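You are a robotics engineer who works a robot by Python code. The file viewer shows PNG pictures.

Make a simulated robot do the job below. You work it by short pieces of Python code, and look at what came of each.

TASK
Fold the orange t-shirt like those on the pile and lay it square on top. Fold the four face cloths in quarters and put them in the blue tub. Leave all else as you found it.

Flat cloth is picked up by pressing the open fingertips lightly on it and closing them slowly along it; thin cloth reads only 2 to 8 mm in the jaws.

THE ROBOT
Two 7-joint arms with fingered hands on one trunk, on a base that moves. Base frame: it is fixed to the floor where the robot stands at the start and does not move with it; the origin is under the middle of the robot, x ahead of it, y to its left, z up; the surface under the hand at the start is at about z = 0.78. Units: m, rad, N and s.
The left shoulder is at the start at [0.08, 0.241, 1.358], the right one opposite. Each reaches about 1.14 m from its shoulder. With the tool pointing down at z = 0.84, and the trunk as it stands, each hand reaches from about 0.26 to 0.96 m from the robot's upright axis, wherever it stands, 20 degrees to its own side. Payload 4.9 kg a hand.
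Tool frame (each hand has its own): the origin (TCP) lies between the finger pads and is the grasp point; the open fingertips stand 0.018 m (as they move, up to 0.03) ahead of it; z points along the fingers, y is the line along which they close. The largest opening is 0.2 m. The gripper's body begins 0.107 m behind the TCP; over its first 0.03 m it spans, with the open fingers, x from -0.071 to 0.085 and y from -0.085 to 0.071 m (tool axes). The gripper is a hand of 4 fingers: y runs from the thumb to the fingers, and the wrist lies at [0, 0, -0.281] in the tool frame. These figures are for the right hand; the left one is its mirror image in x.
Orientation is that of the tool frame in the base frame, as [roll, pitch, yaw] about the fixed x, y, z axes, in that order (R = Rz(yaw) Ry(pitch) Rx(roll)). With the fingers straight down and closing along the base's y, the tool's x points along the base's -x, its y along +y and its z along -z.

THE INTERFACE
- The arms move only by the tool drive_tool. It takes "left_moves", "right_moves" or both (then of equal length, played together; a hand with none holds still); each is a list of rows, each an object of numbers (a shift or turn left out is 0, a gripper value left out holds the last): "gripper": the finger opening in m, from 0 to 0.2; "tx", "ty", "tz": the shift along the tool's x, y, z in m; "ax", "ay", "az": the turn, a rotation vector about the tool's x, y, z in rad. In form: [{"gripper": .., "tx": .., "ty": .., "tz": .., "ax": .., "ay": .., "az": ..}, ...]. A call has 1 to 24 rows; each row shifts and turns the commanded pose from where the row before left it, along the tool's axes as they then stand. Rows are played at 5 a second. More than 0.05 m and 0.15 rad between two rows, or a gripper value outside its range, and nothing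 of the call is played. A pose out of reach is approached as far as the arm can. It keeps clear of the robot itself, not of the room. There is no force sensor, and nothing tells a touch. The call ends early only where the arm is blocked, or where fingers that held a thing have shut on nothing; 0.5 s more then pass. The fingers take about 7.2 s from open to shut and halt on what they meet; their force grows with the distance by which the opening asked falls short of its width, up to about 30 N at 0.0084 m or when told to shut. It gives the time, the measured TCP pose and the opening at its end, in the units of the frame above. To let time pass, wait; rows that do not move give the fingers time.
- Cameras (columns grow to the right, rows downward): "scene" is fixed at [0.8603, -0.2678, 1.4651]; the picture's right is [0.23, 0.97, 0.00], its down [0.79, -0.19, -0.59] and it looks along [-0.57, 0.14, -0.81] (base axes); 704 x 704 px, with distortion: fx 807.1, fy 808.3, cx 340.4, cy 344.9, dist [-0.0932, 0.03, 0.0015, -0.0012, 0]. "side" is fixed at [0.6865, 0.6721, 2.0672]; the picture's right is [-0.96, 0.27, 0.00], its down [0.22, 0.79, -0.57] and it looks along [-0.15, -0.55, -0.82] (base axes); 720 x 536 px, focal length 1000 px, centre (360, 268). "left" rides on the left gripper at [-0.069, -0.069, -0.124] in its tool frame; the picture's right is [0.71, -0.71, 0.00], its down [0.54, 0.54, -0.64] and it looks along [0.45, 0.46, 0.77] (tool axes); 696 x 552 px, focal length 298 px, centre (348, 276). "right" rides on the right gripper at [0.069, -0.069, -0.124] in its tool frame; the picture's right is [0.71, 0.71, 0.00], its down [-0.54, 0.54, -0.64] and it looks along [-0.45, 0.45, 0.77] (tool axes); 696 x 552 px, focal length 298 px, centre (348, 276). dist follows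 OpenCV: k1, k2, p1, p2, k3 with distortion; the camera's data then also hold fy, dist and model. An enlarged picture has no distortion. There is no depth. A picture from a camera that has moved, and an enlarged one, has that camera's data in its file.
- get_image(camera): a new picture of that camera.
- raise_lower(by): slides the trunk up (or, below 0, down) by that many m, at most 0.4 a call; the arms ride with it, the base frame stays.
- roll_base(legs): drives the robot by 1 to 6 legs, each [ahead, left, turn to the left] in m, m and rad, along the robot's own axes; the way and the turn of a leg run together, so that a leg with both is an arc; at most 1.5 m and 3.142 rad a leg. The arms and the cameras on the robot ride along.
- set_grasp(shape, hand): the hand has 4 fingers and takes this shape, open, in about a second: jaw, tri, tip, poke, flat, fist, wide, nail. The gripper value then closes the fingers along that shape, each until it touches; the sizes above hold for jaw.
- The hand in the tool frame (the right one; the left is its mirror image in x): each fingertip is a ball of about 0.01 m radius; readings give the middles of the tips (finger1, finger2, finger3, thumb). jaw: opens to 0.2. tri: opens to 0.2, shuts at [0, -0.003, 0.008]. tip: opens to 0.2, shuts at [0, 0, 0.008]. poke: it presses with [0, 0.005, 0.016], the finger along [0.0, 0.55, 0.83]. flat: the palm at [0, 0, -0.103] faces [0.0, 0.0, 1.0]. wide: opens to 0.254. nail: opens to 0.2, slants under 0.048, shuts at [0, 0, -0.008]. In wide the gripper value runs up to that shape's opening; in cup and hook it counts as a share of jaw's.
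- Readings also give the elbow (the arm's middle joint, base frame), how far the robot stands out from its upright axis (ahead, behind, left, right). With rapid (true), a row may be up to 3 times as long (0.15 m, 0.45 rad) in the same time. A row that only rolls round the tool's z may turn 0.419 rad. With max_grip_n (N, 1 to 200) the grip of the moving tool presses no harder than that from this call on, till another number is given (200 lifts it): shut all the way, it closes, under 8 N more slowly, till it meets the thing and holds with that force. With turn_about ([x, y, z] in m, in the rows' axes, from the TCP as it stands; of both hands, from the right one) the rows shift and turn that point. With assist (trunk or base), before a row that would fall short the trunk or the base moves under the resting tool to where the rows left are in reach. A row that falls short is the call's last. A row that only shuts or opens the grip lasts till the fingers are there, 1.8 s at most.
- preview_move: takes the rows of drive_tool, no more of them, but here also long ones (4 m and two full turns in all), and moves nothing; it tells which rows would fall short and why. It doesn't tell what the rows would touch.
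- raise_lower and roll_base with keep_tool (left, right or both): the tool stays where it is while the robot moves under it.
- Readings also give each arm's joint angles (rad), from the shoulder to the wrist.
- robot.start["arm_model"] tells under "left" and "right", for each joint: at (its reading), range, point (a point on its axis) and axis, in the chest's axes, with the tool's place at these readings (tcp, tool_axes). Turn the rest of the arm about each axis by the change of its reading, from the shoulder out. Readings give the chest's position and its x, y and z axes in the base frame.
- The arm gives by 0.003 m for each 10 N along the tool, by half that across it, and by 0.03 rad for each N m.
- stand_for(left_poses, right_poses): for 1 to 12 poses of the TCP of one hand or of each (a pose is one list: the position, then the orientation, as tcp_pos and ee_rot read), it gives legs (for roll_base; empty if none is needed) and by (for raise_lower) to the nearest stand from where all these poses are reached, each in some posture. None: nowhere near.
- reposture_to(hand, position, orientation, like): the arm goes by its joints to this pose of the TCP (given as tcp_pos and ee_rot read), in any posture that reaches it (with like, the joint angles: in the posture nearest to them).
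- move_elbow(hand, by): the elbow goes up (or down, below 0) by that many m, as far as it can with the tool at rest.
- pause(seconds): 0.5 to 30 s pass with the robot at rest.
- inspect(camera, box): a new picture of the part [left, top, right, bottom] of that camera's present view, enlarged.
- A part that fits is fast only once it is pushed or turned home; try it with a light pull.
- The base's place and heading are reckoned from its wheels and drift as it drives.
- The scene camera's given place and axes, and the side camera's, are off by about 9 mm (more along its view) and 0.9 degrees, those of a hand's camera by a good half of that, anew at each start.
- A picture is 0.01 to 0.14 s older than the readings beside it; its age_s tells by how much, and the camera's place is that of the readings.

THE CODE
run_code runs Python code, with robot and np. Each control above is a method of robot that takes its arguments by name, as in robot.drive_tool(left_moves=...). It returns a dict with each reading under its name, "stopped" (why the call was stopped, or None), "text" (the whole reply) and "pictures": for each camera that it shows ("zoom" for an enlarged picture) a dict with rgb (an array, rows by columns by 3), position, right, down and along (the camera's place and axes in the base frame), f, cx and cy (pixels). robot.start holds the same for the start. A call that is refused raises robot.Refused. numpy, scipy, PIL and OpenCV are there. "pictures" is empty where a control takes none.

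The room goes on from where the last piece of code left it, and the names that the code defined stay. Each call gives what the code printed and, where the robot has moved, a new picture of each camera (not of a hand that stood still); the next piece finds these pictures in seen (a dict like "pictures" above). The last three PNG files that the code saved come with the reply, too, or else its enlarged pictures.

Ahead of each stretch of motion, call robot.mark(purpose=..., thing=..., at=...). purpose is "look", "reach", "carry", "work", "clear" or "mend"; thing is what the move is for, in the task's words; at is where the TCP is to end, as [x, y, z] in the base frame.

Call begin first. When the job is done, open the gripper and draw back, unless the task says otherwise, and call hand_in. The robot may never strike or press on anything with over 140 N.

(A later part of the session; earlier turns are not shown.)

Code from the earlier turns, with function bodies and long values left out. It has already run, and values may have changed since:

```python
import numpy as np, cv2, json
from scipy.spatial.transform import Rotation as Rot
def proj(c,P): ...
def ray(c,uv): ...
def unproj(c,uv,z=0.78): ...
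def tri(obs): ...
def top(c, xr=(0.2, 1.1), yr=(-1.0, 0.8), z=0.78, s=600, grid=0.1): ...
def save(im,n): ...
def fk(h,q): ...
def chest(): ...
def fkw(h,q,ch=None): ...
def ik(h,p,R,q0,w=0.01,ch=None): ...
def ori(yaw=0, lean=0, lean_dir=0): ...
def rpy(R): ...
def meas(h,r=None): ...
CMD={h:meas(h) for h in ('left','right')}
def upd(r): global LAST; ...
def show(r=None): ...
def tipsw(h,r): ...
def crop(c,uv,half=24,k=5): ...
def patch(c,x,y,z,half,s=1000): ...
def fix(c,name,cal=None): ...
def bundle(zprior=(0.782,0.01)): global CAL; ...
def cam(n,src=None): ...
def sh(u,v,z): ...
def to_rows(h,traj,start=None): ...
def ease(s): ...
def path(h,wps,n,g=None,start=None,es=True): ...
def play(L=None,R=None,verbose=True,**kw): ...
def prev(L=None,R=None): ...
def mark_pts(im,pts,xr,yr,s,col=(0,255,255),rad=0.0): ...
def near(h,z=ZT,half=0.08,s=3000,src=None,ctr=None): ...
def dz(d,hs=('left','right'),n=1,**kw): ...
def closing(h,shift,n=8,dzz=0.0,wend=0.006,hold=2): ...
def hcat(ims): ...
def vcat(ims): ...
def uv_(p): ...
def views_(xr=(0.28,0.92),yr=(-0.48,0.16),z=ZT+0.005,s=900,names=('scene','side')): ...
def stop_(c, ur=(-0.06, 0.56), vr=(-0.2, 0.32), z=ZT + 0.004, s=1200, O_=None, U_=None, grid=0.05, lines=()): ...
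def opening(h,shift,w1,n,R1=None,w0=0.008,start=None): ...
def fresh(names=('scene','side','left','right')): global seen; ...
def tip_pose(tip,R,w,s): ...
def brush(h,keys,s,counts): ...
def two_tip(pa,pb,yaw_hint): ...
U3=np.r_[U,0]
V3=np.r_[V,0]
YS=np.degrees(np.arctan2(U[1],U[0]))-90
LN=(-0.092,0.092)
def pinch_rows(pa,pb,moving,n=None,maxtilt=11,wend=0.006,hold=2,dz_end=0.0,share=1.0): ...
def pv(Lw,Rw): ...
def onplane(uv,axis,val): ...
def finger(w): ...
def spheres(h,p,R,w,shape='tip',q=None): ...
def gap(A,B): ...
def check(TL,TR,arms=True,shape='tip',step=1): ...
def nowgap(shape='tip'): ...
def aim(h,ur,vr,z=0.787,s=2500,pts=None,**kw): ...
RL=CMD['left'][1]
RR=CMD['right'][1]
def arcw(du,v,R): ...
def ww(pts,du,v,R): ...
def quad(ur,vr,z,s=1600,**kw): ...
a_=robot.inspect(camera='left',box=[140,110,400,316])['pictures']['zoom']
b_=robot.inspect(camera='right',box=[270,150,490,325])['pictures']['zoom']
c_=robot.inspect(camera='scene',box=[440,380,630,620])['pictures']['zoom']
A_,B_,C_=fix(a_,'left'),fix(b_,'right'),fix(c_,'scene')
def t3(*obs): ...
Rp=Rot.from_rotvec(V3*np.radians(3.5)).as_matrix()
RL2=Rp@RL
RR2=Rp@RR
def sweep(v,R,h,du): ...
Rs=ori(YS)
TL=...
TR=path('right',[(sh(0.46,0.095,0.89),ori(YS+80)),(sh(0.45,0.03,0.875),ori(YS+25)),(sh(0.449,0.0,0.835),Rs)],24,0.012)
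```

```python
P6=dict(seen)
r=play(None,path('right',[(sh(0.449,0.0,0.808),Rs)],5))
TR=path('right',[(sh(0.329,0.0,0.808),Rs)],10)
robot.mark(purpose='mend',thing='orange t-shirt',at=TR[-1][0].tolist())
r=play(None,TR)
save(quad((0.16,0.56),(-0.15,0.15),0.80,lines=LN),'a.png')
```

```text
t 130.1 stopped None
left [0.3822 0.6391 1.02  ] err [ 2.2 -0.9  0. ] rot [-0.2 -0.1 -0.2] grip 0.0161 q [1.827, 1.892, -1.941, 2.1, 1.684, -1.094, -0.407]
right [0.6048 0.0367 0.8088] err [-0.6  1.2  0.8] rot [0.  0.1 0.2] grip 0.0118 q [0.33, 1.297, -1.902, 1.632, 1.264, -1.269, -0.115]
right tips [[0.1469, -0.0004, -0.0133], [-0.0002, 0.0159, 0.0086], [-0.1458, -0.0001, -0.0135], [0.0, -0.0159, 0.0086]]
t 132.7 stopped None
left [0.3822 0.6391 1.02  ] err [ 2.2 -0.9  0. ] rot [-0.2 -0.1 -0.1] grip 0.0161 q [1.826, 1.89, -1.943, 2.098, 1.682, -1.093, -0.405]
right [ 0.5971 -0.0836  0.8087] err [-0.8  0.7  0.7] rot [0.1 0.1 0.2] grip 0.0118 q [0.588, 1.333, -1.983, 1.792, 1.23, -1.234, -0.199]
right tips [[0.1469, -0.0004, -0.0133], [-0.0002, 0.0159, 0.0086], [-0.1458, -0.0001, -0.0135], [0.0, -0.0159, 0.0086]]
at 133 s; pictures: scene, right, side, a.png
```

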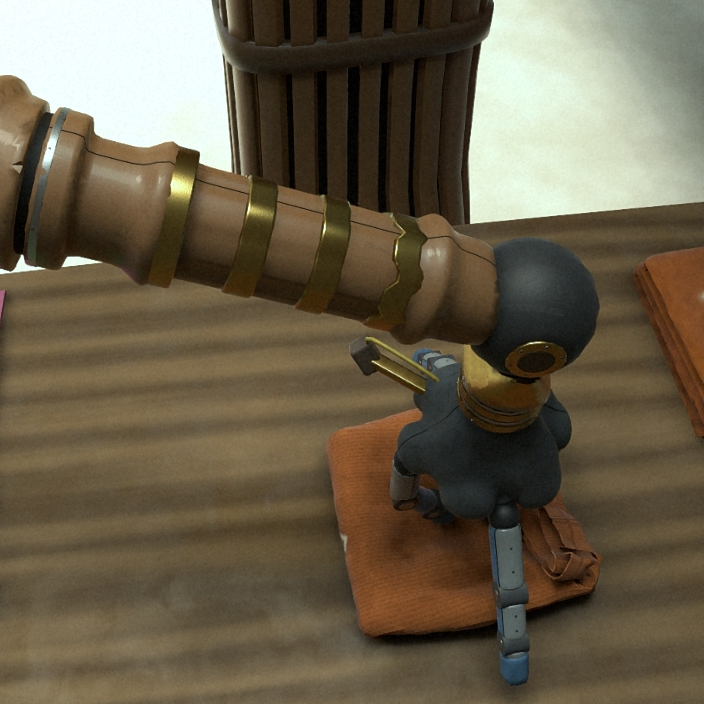

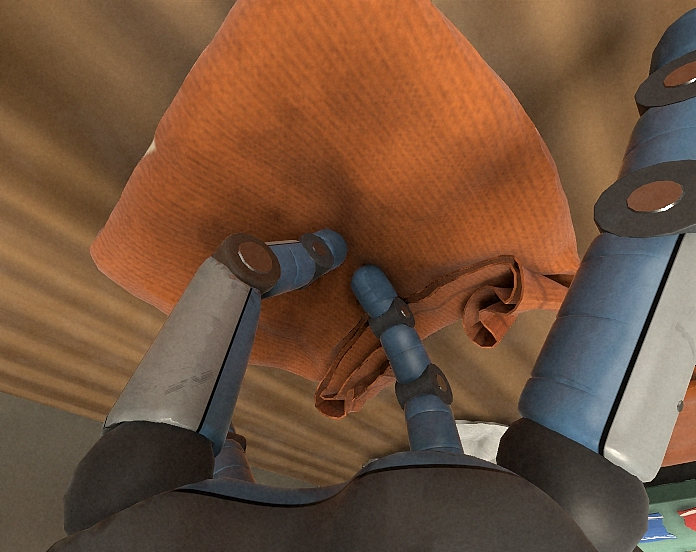

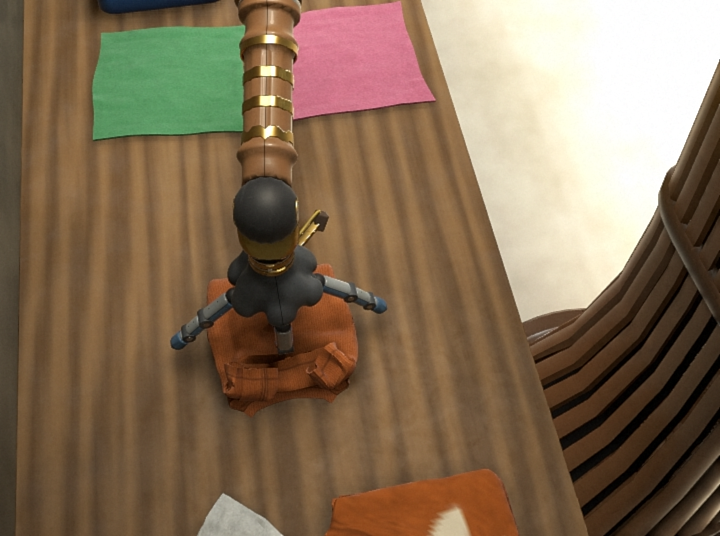

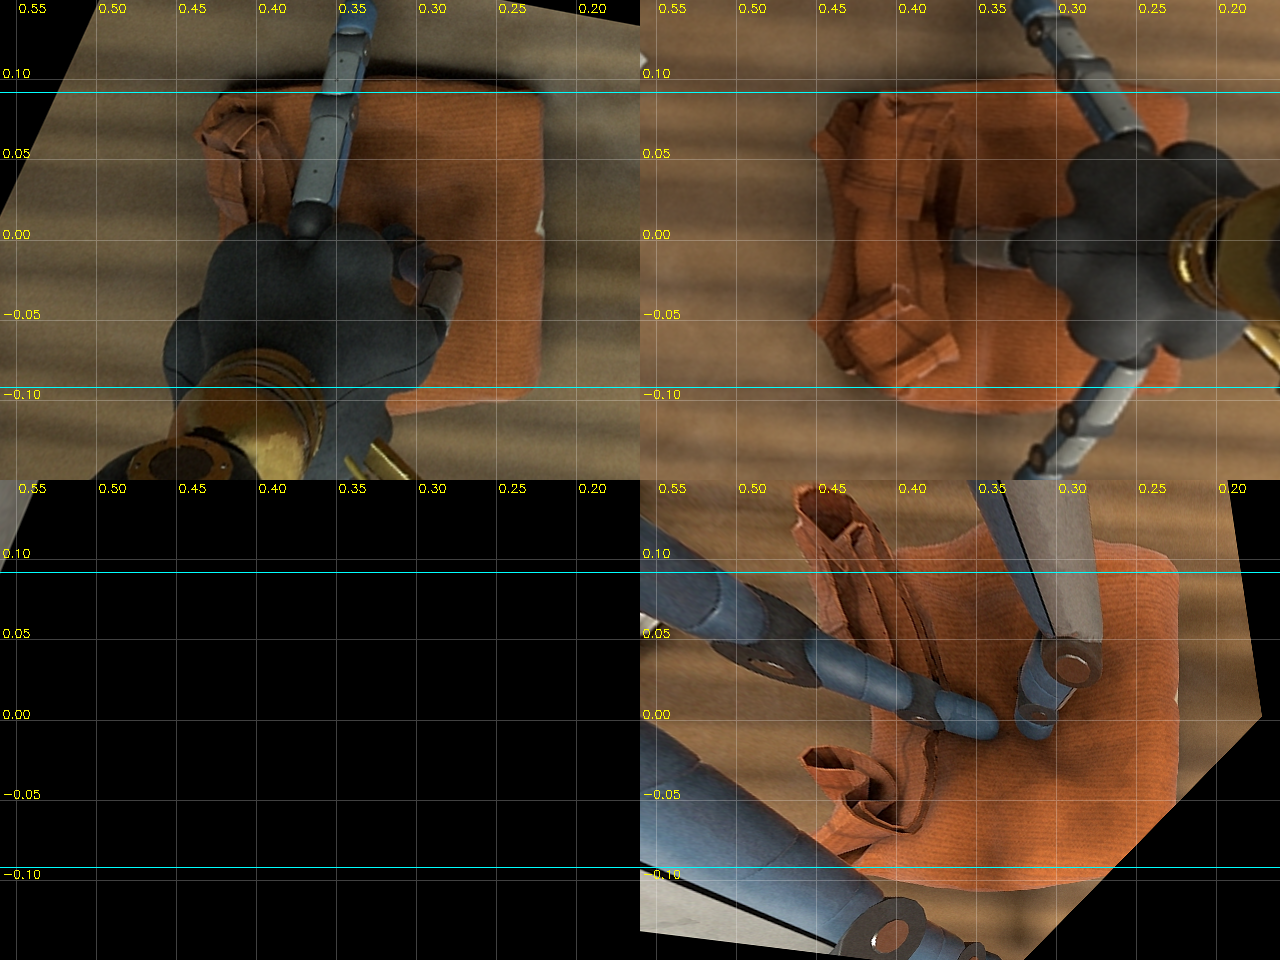

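```python
TR=[]
for i in range(1,24):
    ub=0.345+(0.468-0.345)*i/23
    TR.append(two_tip(sh(0.313,0,0.7975),sh(ub,0,np.interp(ub,[0.345,0.385,0.43,0.468],[0.8015,0.802,0.7985,0.7945])),0))
TR+=[TR[-1]]
robot.mark(purpose='mend',thing='orange t-shirt',at=TR[-1][0].tolist())
r=play(None,TR)
save(quad((0.16,0.56),(-0.15,0.15),0.80,lines=LN),'a.png')
```

```text
t 138.6 stopped None
left [0.3822 0.6391 1.02  ] err [ 2.2 -0.9  0. ] rot [-0.2 -0.1 -0.2] grip 0.0161 q [1.827, 1.89, -1.943, 2.098, 1.684, -1.093, -0.405]
right [ 0.6009 -0.0224  0.8046] err [-0.9  0.4  0.6] rot [0.  0.3 0. ] grip 0.1376 q [0.44, 1.314, -1.951, 1.703, 1.25, -1.262, -0.141]
right tips [[0.1469, -0.0004, -0.0133], [-0.0001, 0.077, 0.0081], [-0.1458, -0.0001, -0.0135], [-0.0003, -0.0818, 0.0079]]
at 139 s; pictures: scene, right, side, a.png
```

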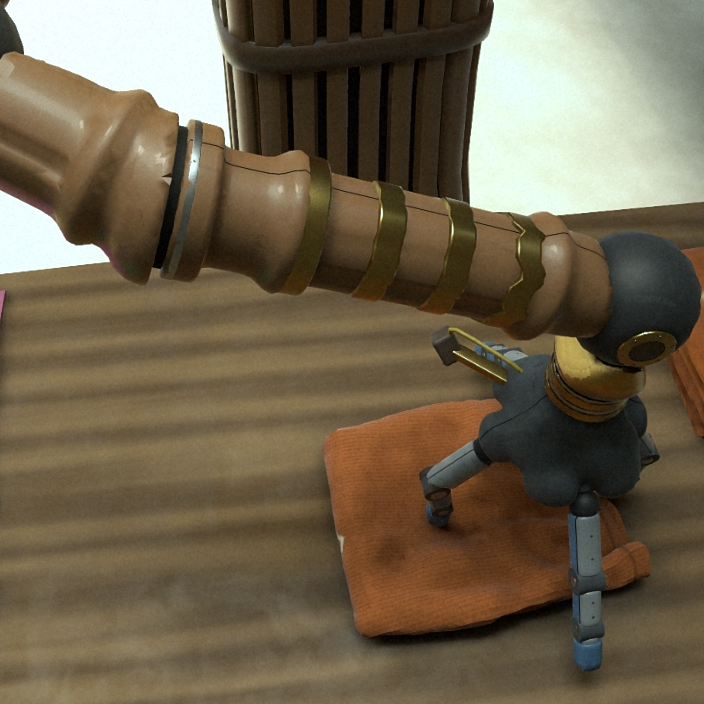

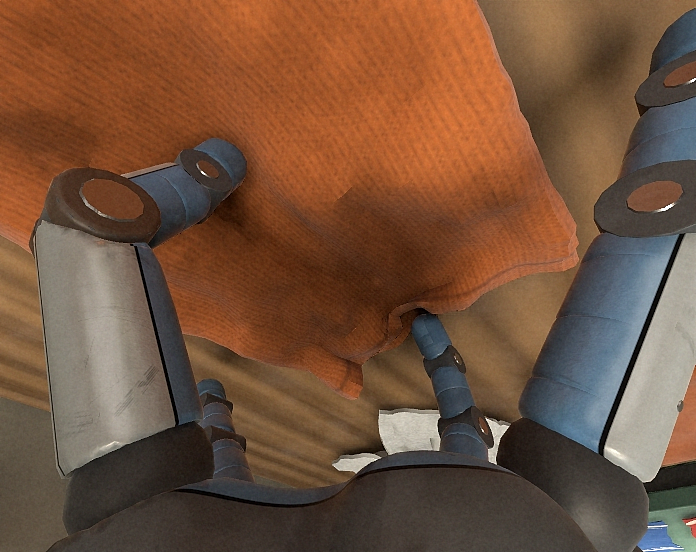

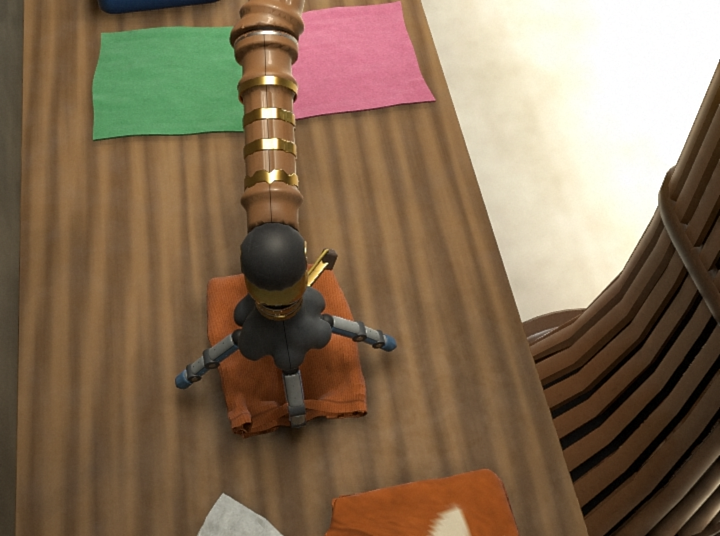

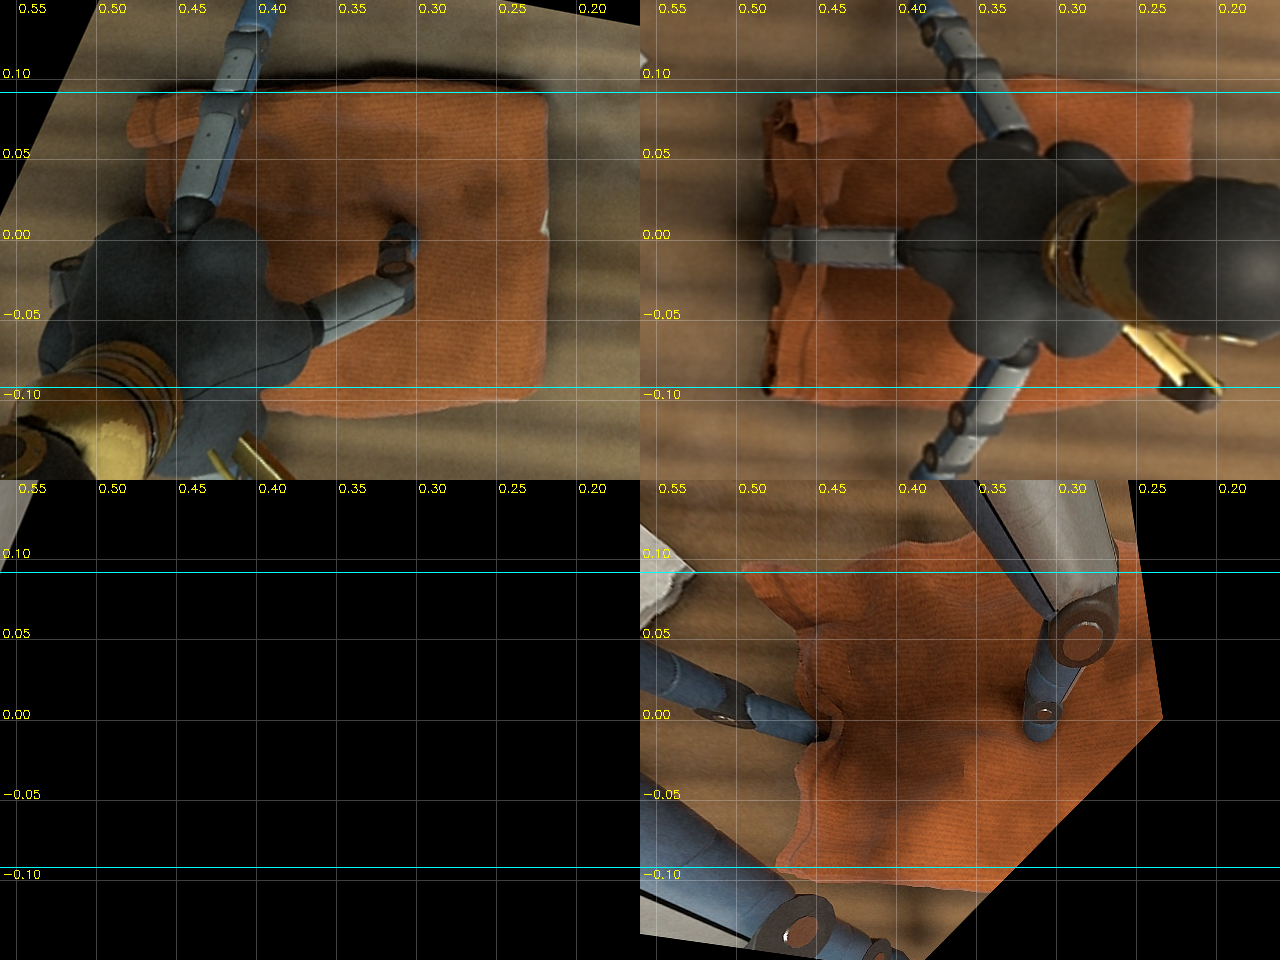

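```python
a_=robot.inspect(camera='right',box=[350,260,490,371]); b_=robot.inspect(camera='side',box=[215,360,385,460])
```

```text
at 139 s; pictures: 186_zoom.png, 187_zoom.png
```

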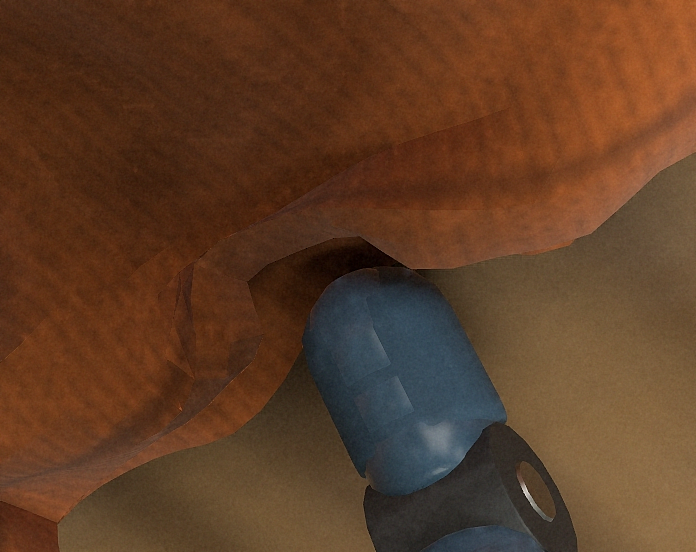

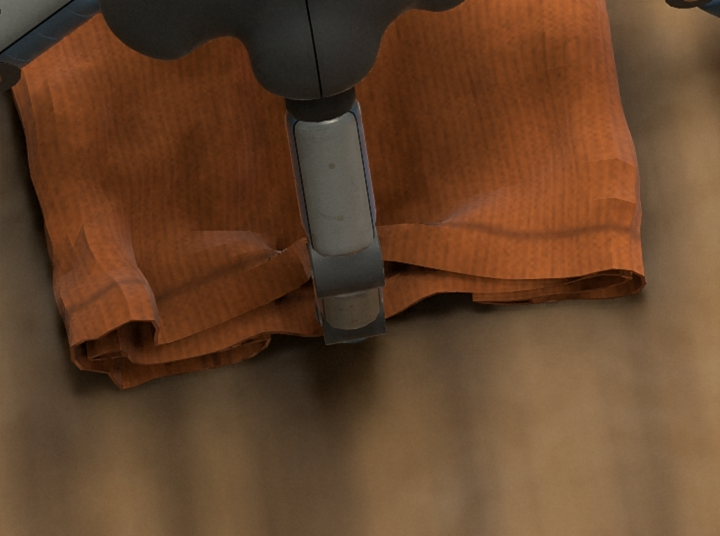

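```python
pa=sh(0.203,0.0,0.7885); pb=sh(0.264,0.0,0.7965); p1,R1_,w1=two_tip(pa,pb,0); print(p1,w1)
p0=CMD['right'][0]
TR=path('right',[(p0+U3*0.004+[0,0,0.025],CMD['right'][1]),(sh(0.35,0,0.86),Rs),(sh(0.25,0,0.858),R1_),(p1+[0,0,0.035],R1_)],20,w1)
robot.mark(purpose='reach',thing='orange t-shirt',at=p1.tolist())
r=play(None,TR)
save(quad((0.16,0.56),(-0.15,0.15),0.795,lines=LN),'a.png')
```

```text
[ 0.5919 -0.1807  0.8004] 0.041522353661088085
t 143.1 stopped None
left [0.382  0.6387 1.0203] err [ 2.  -1.3  0.3] rot [-0.2 -0.1 -0.2] grip 0.0161 q [1.827, 1.892, -1.941, 2.098, 1.684, -1.093, -0.407]
right [ 0.5915 -0.1799  0.8356] err [-0.4  0.8  0.2] rot [-0.2  0.1 -0.2] grip 0.0418 q [0.878, 1.372, -1.986, 1.913, 1.281, -1.141, -0.393]
right tips [[0.1419, 0.0, -0.009], [-0.0007, 0.0301, 0.0084], [-0.1458, -0.0001, -0.0135], [-0.0009, -0.0312, 0.0081]]
at 143 s; pictures: scene, right, side, a.png
```

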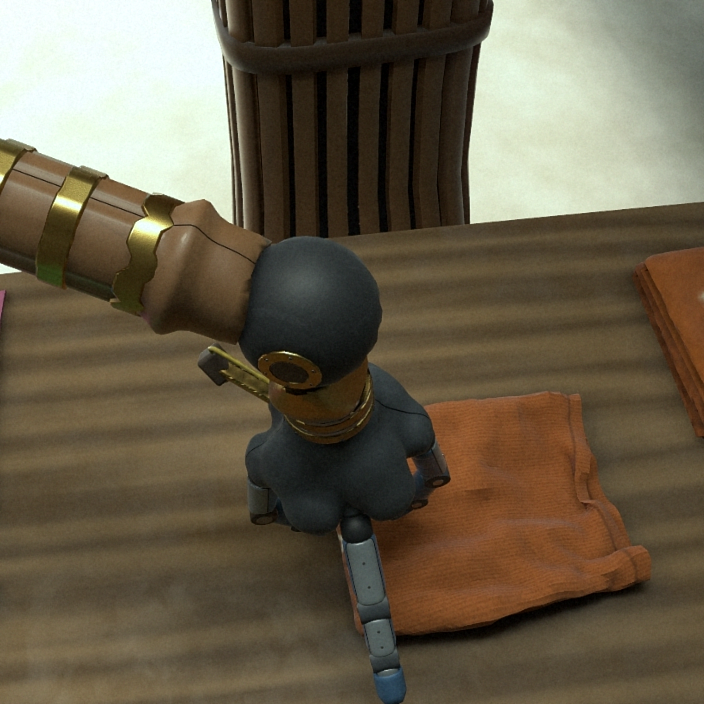

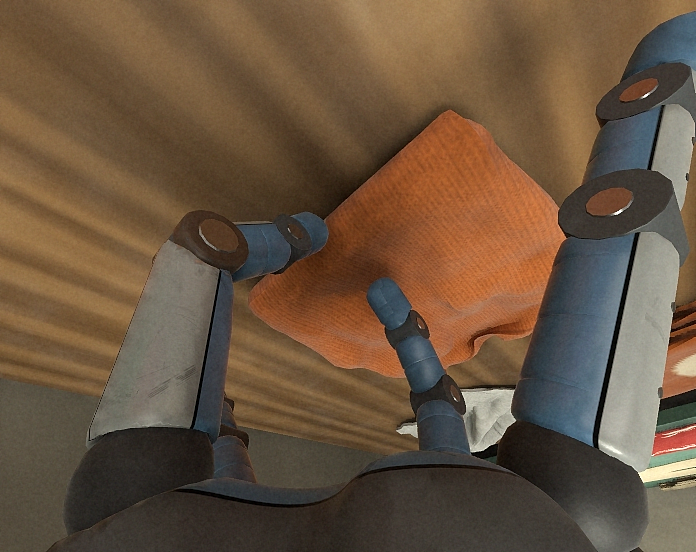

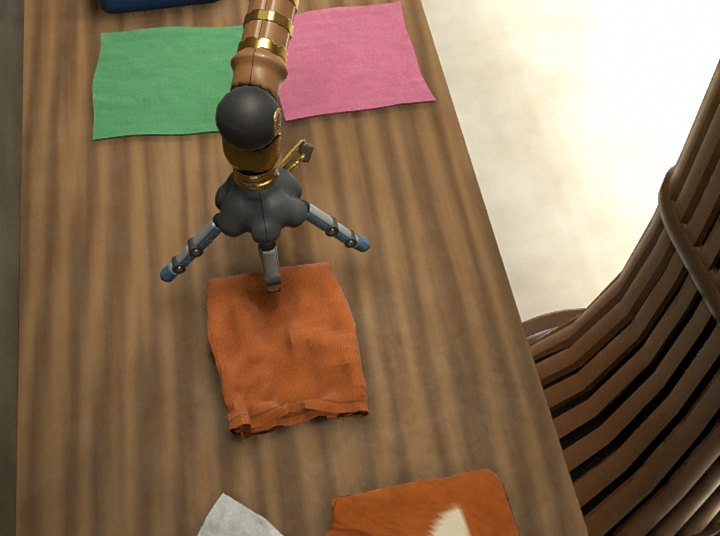

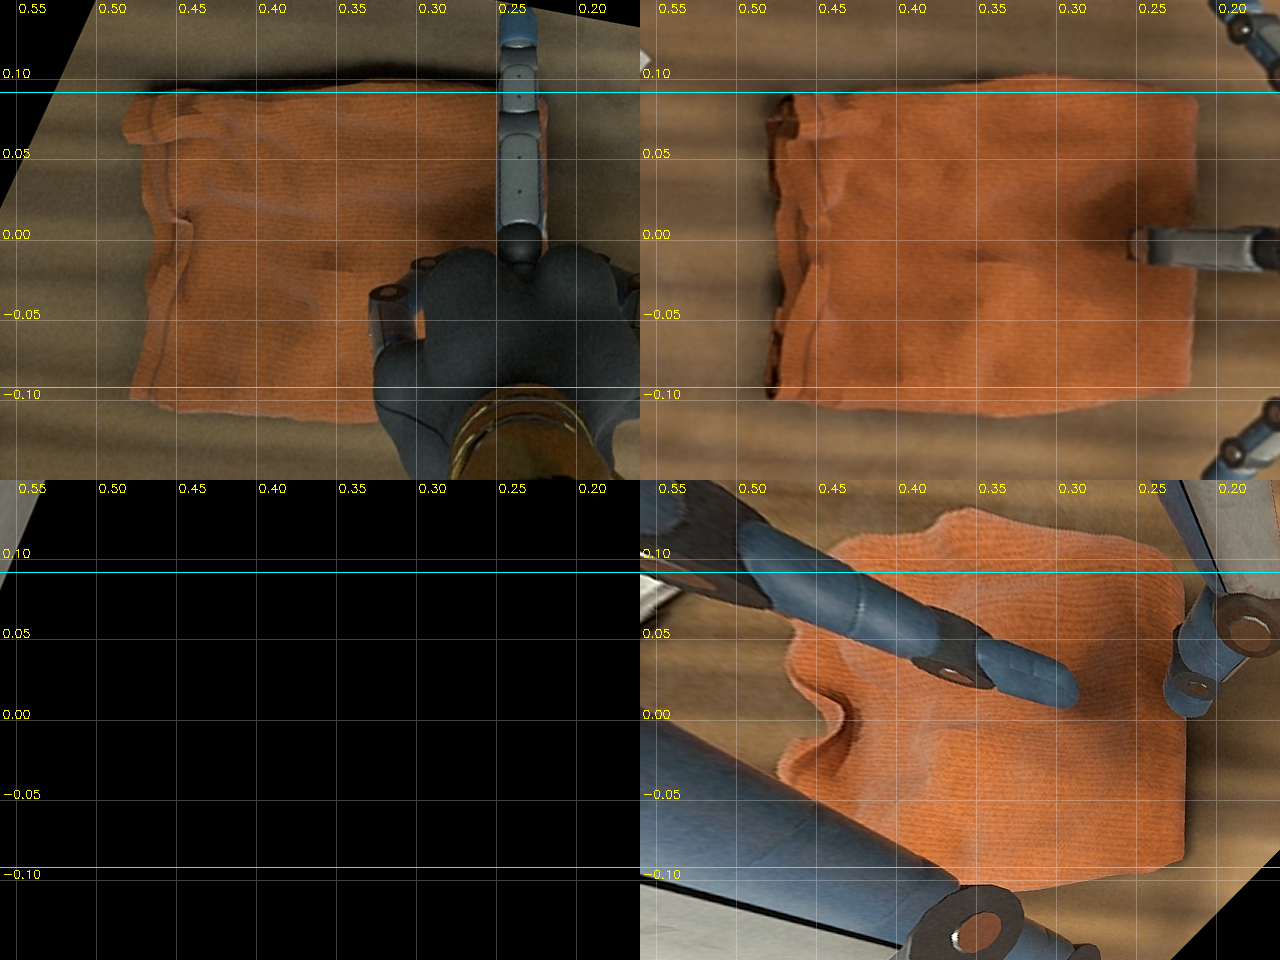

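```python
pa=sh(0.202,-0.001,0.7885); pb=sh(0.264,-0.001,0.7960); p1,R1_,w1=two_tip(pa,pb,0)
r=play(None,path('right',[(p1,R1_)],6,w1))
r=play(None,pinch_rows(pa,pb,'a',n=9,maxtilt=14,wend=0.008))
a_=robot.inspect(camera='right',box=[240,150,500,356]); b_=robot.inspect(camera='side',box=[190,220,380,360])
```

```text
t 144.6 stopped None
left [0.3817 0.6387 1.0204] err [ 1.7 -1.3  0.4] rot [-0.2 -0.1 -0.2] grip 0.0161 q [1.827, 1.892, -1.941, 2.098, 1.684, -1.094, -0.407]
right [ 0.59   -0.1812  0.8026] err [-0.9 -0.2  2.4] rot [-0.2  0.2 -0.2] grip 0.0425 q [0.86, 1.339, -2.03, 1.868, 1.244, -1.11, -0.396]
right tips [[0.1463, 0.0003, -0.0132], [-0.0007, 0.0301, 0.0084], [-0.1458, -0.0001, -0.0135], [-0.0001, -0.0299, 0.0074]]
t 147.2 stopped None
left [0.3819 0.6386 1.0203] err [ 1.9 -1.4  0.3] rot [-0.2 -0.1 -0.2] grip 0.0161 q [1.827, 1.892, -1.941, 2.098, 1.684, -1.094, -0.407]
right [ 0.5914 -0.1648  0.8008] err [-0.5 -0.2  1.2] rot [-0.2  0.   0.1] grip 0.0105 q [0.913, 1.295, -2.012, 1.861, 1.276, -1.031, -0.482]
right tips [[0.116, -0.0002, 0.0052], [0.0001, 0.0066, 0.0037], [-0.1162, -0.0002, 0.0062], [0.0005, -0.0109, 0.0054]]
at 147 s; pictures: scene, right, side, 196_zoom.png, 197_zoom.png
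```

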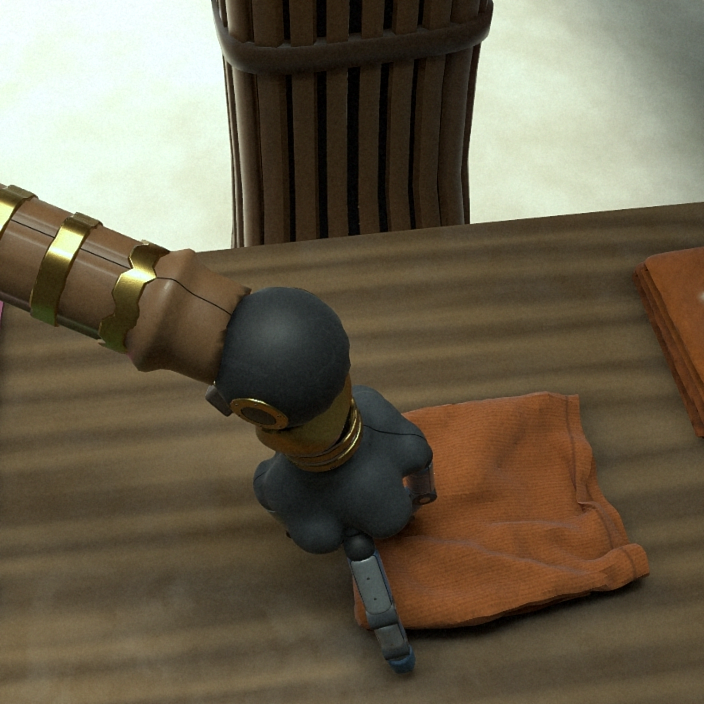

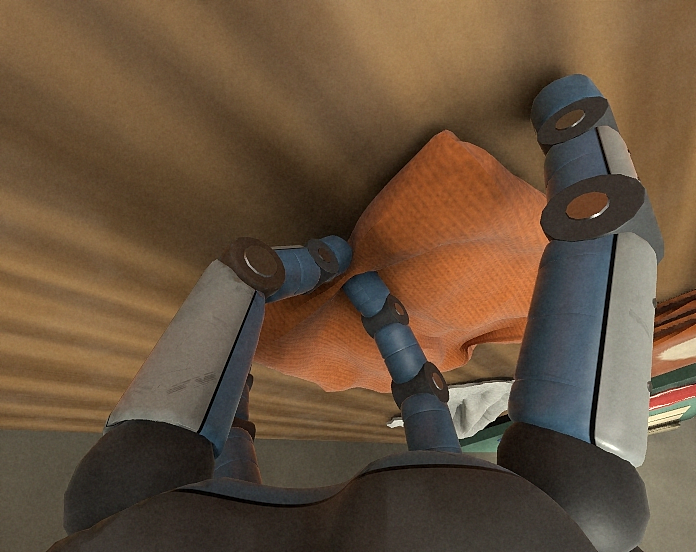

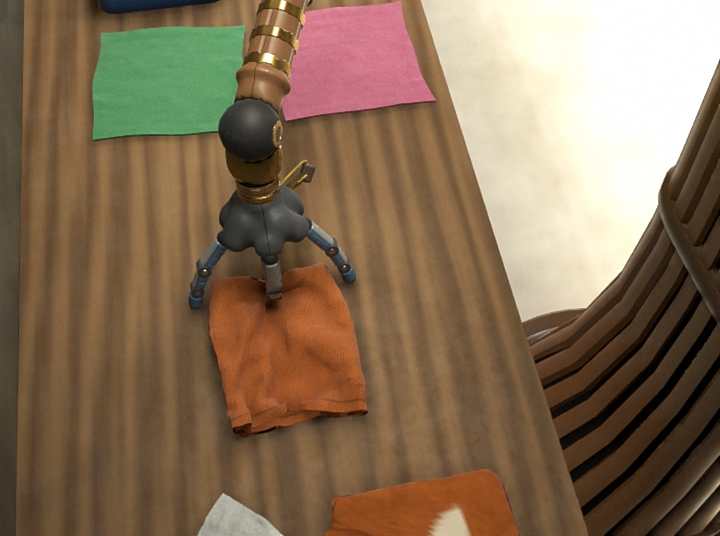

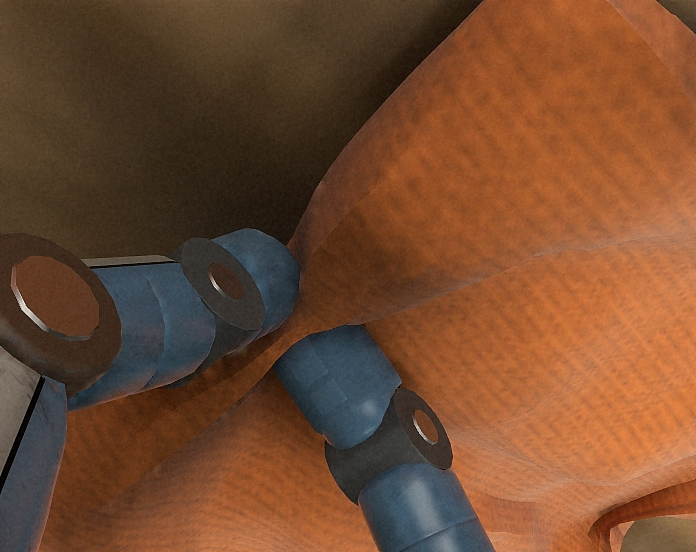

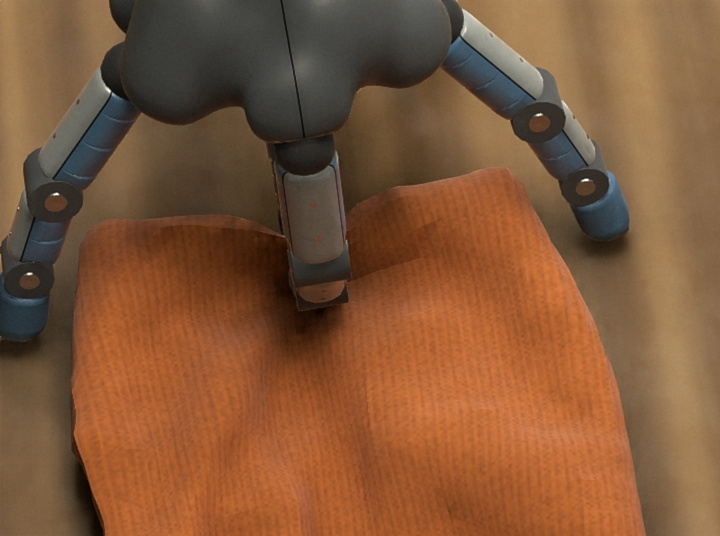

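```python
Rg=CMD['right'][1]; ug,vg=uv_(CMD['right'][0]); print(ug,vg)
robot.mark(purpose='carry',thing='orange t-shirt',at=[0.40,0.294,0.845])
r=play(None,path('right',[(sh(ug+0.004,vg,0.84),Rg),(sh(ug+0.025,vg,0.90),Rg)],8))
a_=robot.inspect(camera='right',box=[200,100,540,370]); b_=robot.inspect(camera='side',box=[170,200,410,450])
```

```text
0.24848048466733866 -0.0010000000000000143
t 149.2 stopped None
left [0.382  0.6387 1.02  ] err [ 2.  -1.3  0. ] rot [-0.2 -0.1 -0.2] grip 0.0161 q [1.827, 1.892, -1.941, 2.098, 1.686, -1.094, -0.407]
right [ 0.5929 -0.1391  0.9001] err [-0.5  0.6  0.1] rot [-0.3  0.   0.1] grip 0.0105 q [0.887, 1.407, -1.885, 1.983, 1.381, -1.129, -0.387]
right tips [[0.116, -0.0002, 0.0052], [0.0001, 0.0066, 0.0037], [-0.1162, -0.0002, 0.0062], [0.0005, -0.0109, 0.0054]]
at 150 s; pictures: scene, right, side, 200_zoom.png, 201_zoom.png
```

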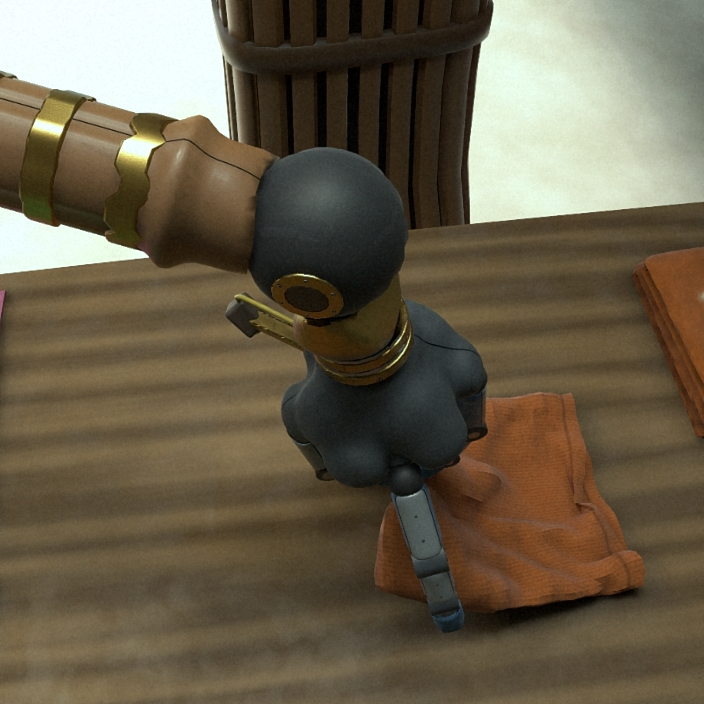

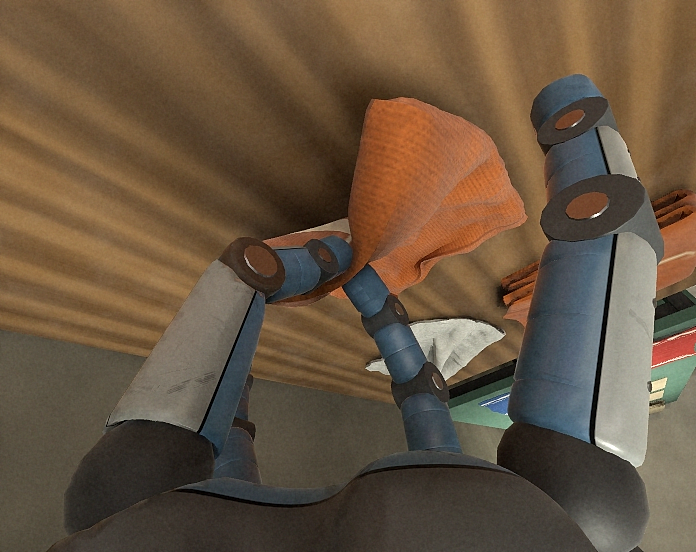

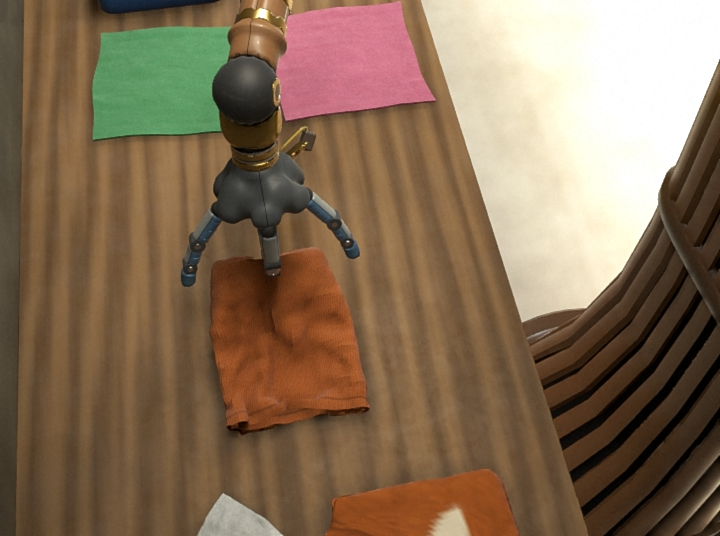

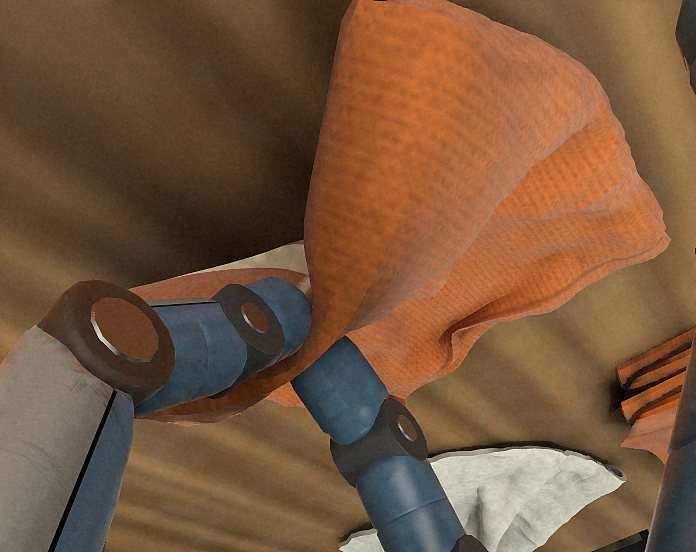

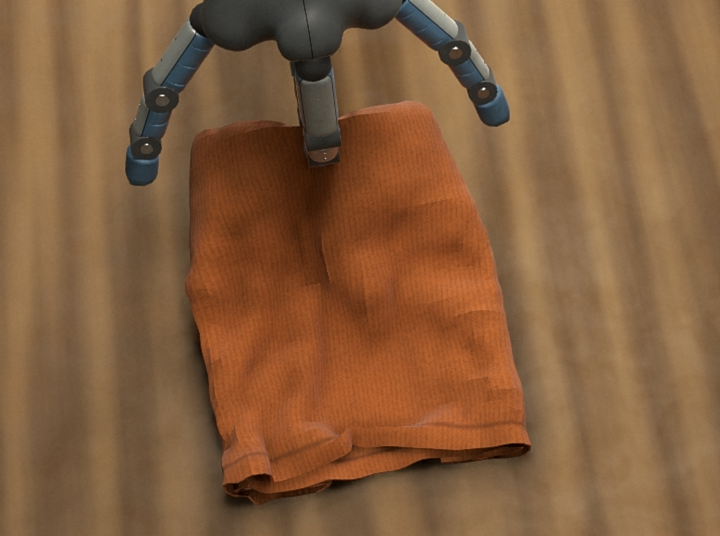

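```python
def yawed(R,deg): return Rot.from_euler('z',deg,degrees=True).as_matrix()@R
W=[(sh(ug+0.07,vg,0.97),Rg),(sh(ug+0.13,vg,1.035),yawed(ori(YS,10,YS+90),3)),(sh(ug+0.19,vg,1.085),yawed(ori(YS,5,YS+90),25))]
TR=path('right',W,14)
r=play(None,TR)
r=upd(robot.pause(seconds=0.6)); fresh()
b_=robot.inspect(camera='side',box=[150,180,450,480])
```

```text
t 153.3 stopped None
left [0.3819 0.6391 1.0201] err [ 1.9 -0.9  0.1] rot [-0.2 -0.1 -0.2] grip 0.0161 q [1.829, 1.895, -1.937, 2.1, 1.689, -1.096, -0.408]
right [0.6037 0.0262 1.0858] err [-0.1  1.2  0.8] rot [-0.1  0.4  0.1] grip 0.0105 q [0.447, 1.653, -1.616, 1.848, 1.686, -1.433, -0.553]
right tips [[0.116, -0.0002, 0.0052], [0.0001, 0.0066, 0.0037], [-0.1162, -0.0002, 0.0062], [0.0005, -0.0109, 0.0054]]
at 154 s; pictures: scene, right, side, 209_zoom.png
```

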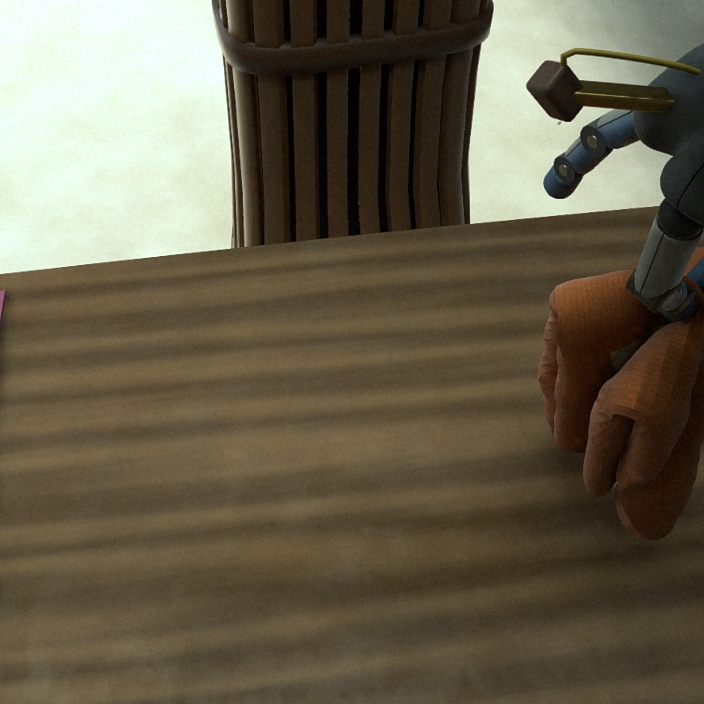

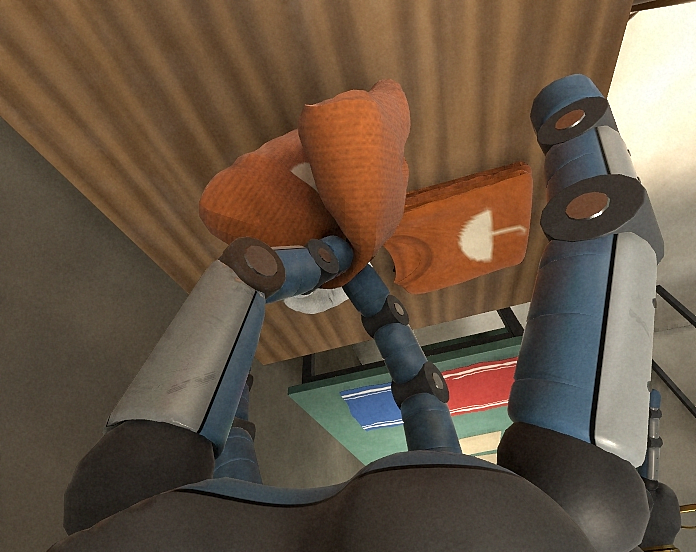

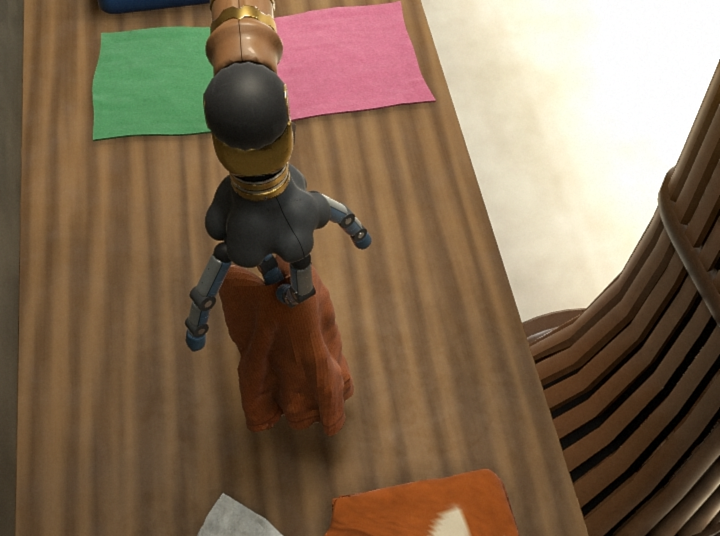

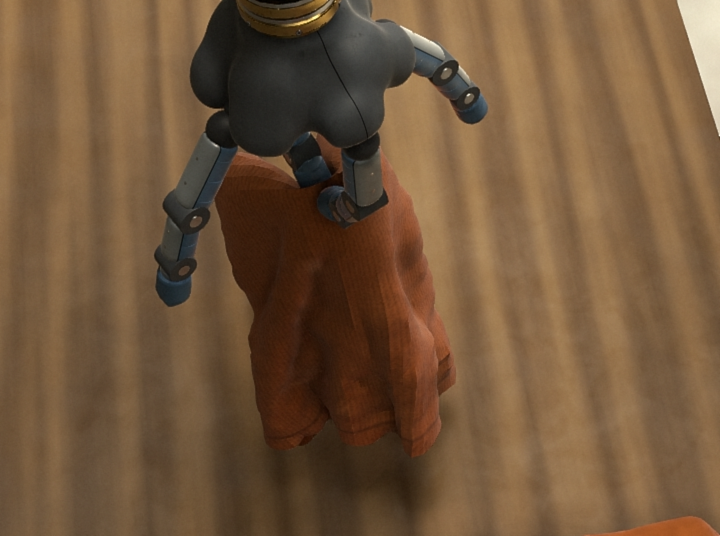

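```python
zs=fix(b_['pictures']['zoom'],'side'); zc=fix(robot.inspect(camera='scene',box=[480,250,704,560])['pictures']['zoom'],'scene'); zr=fix(robot.inspect(camera='right',box=[180,60,440,290])['pictures']['zoom'],'right')
print(tri([(cam('scene'),(655,536)),(cam('side'),(258,431))]))
print('far fold corner',tri([(cam('scene'),(622,405)),(cam('side'),(226,272)),(cam('right'),(205,207))]))
print('near fold corner',tri([(cam('scene'),(553,295)),(cam('right'),(305,107))]))
print(meas('right')[0])
```

```text
(array([0.6648, 0.0682, 0.8132]), [array([-2.8, -3.9]), array([-2.6,  1.5])])
far fold corner (array([ 0.6587, -0.033 ,  1.0564]), [array([8.8, 0.6]), array([ 0.2, -1.3]), array([-0.4, -8.1])])
near fold corner (array([ 0.5851, -0.0565,  1.0797]), [array([ 2.9, -0.2]), array([-0.6, -5.6])])
[0.6037 0.026  1.0856]
at 154 s; pictures: 211_zoom.png, 212_zoom.png
```

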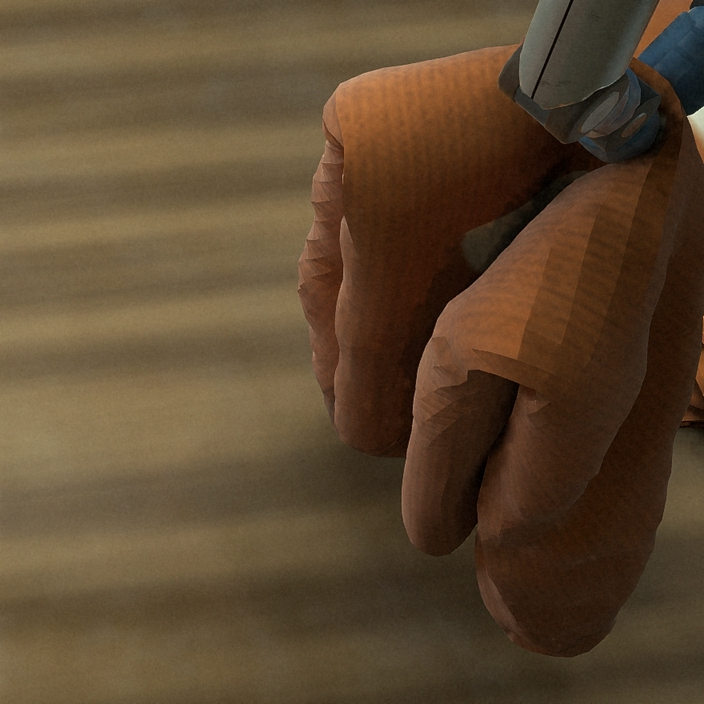

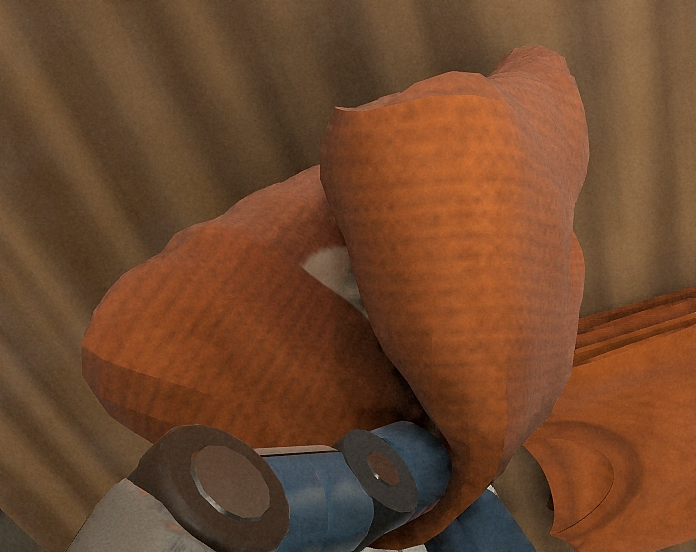

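```python
PH=-2.5
def pile(x,z,dy=0): return np.array([x,0.29+np.tan(np.radians(PH))*(x-0.49)+dy,z])
TR=path('right',[(np.array([0.625,0.14,1.115]),ori(55)),(pile(0.668,1.112,-0.01),ori(90+PH+3)),(pile(0.672,1.082),ori(90+PH+3,5,PH))],18)
check(None,TR,step=3); prev(None,TR)
robot.mark(purpose='carry',thing='orange t-shirt',at=pile(0.378,0.845).tolist())
r=play(None,TR)
fresh()
```

```text
gaps mm [352, 352, 352, 352, 318, 281, 278] q {'left': array([ 1.8272,  1.8994, -1.9366,  2.1038,  1.6873, -1.098 , -0.3983]), 'right': array([-0.2017,  1.6343, -1.6595,  1.1342,  1.5807, -1.4981, -1.8143])}
every row is in reach
right fingertips at the last pose, as now bent (base frame): [[0.673, 0.167, 1.077], [0.665, 0.283, 1.078], [0.671, 0.399, 1.076], [0.683, 0.283, 1.077]]
t 158.2 stopped None
left [0.3818 0.6394 1.02  ] err [ 1.8 -0.6  0. ] rot [-0.2 -0.1 -0.2] grip 0.0161 q [1.826, 1.888, -1.946, 2.1, 1.677, -1.089, -0.401]
right [0.6721 0.2836 1.0817] err [ 0.1  1.5 -0.3] rot [ 0.1 -0.  -0.1] grip 0.0105 q [-0.204, 1.611, -1.637, 1.134, 1.55, -1.508, -1.808]
right tips [[0.116, -0.0002, 0.0052], [0.0001, 0.0066, 0.0037], [-0.1162, -0.0002, 0.0062], [0.0005, -0.0109, 0.0054]]
at 159 s; pictures: scene, right, side
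```

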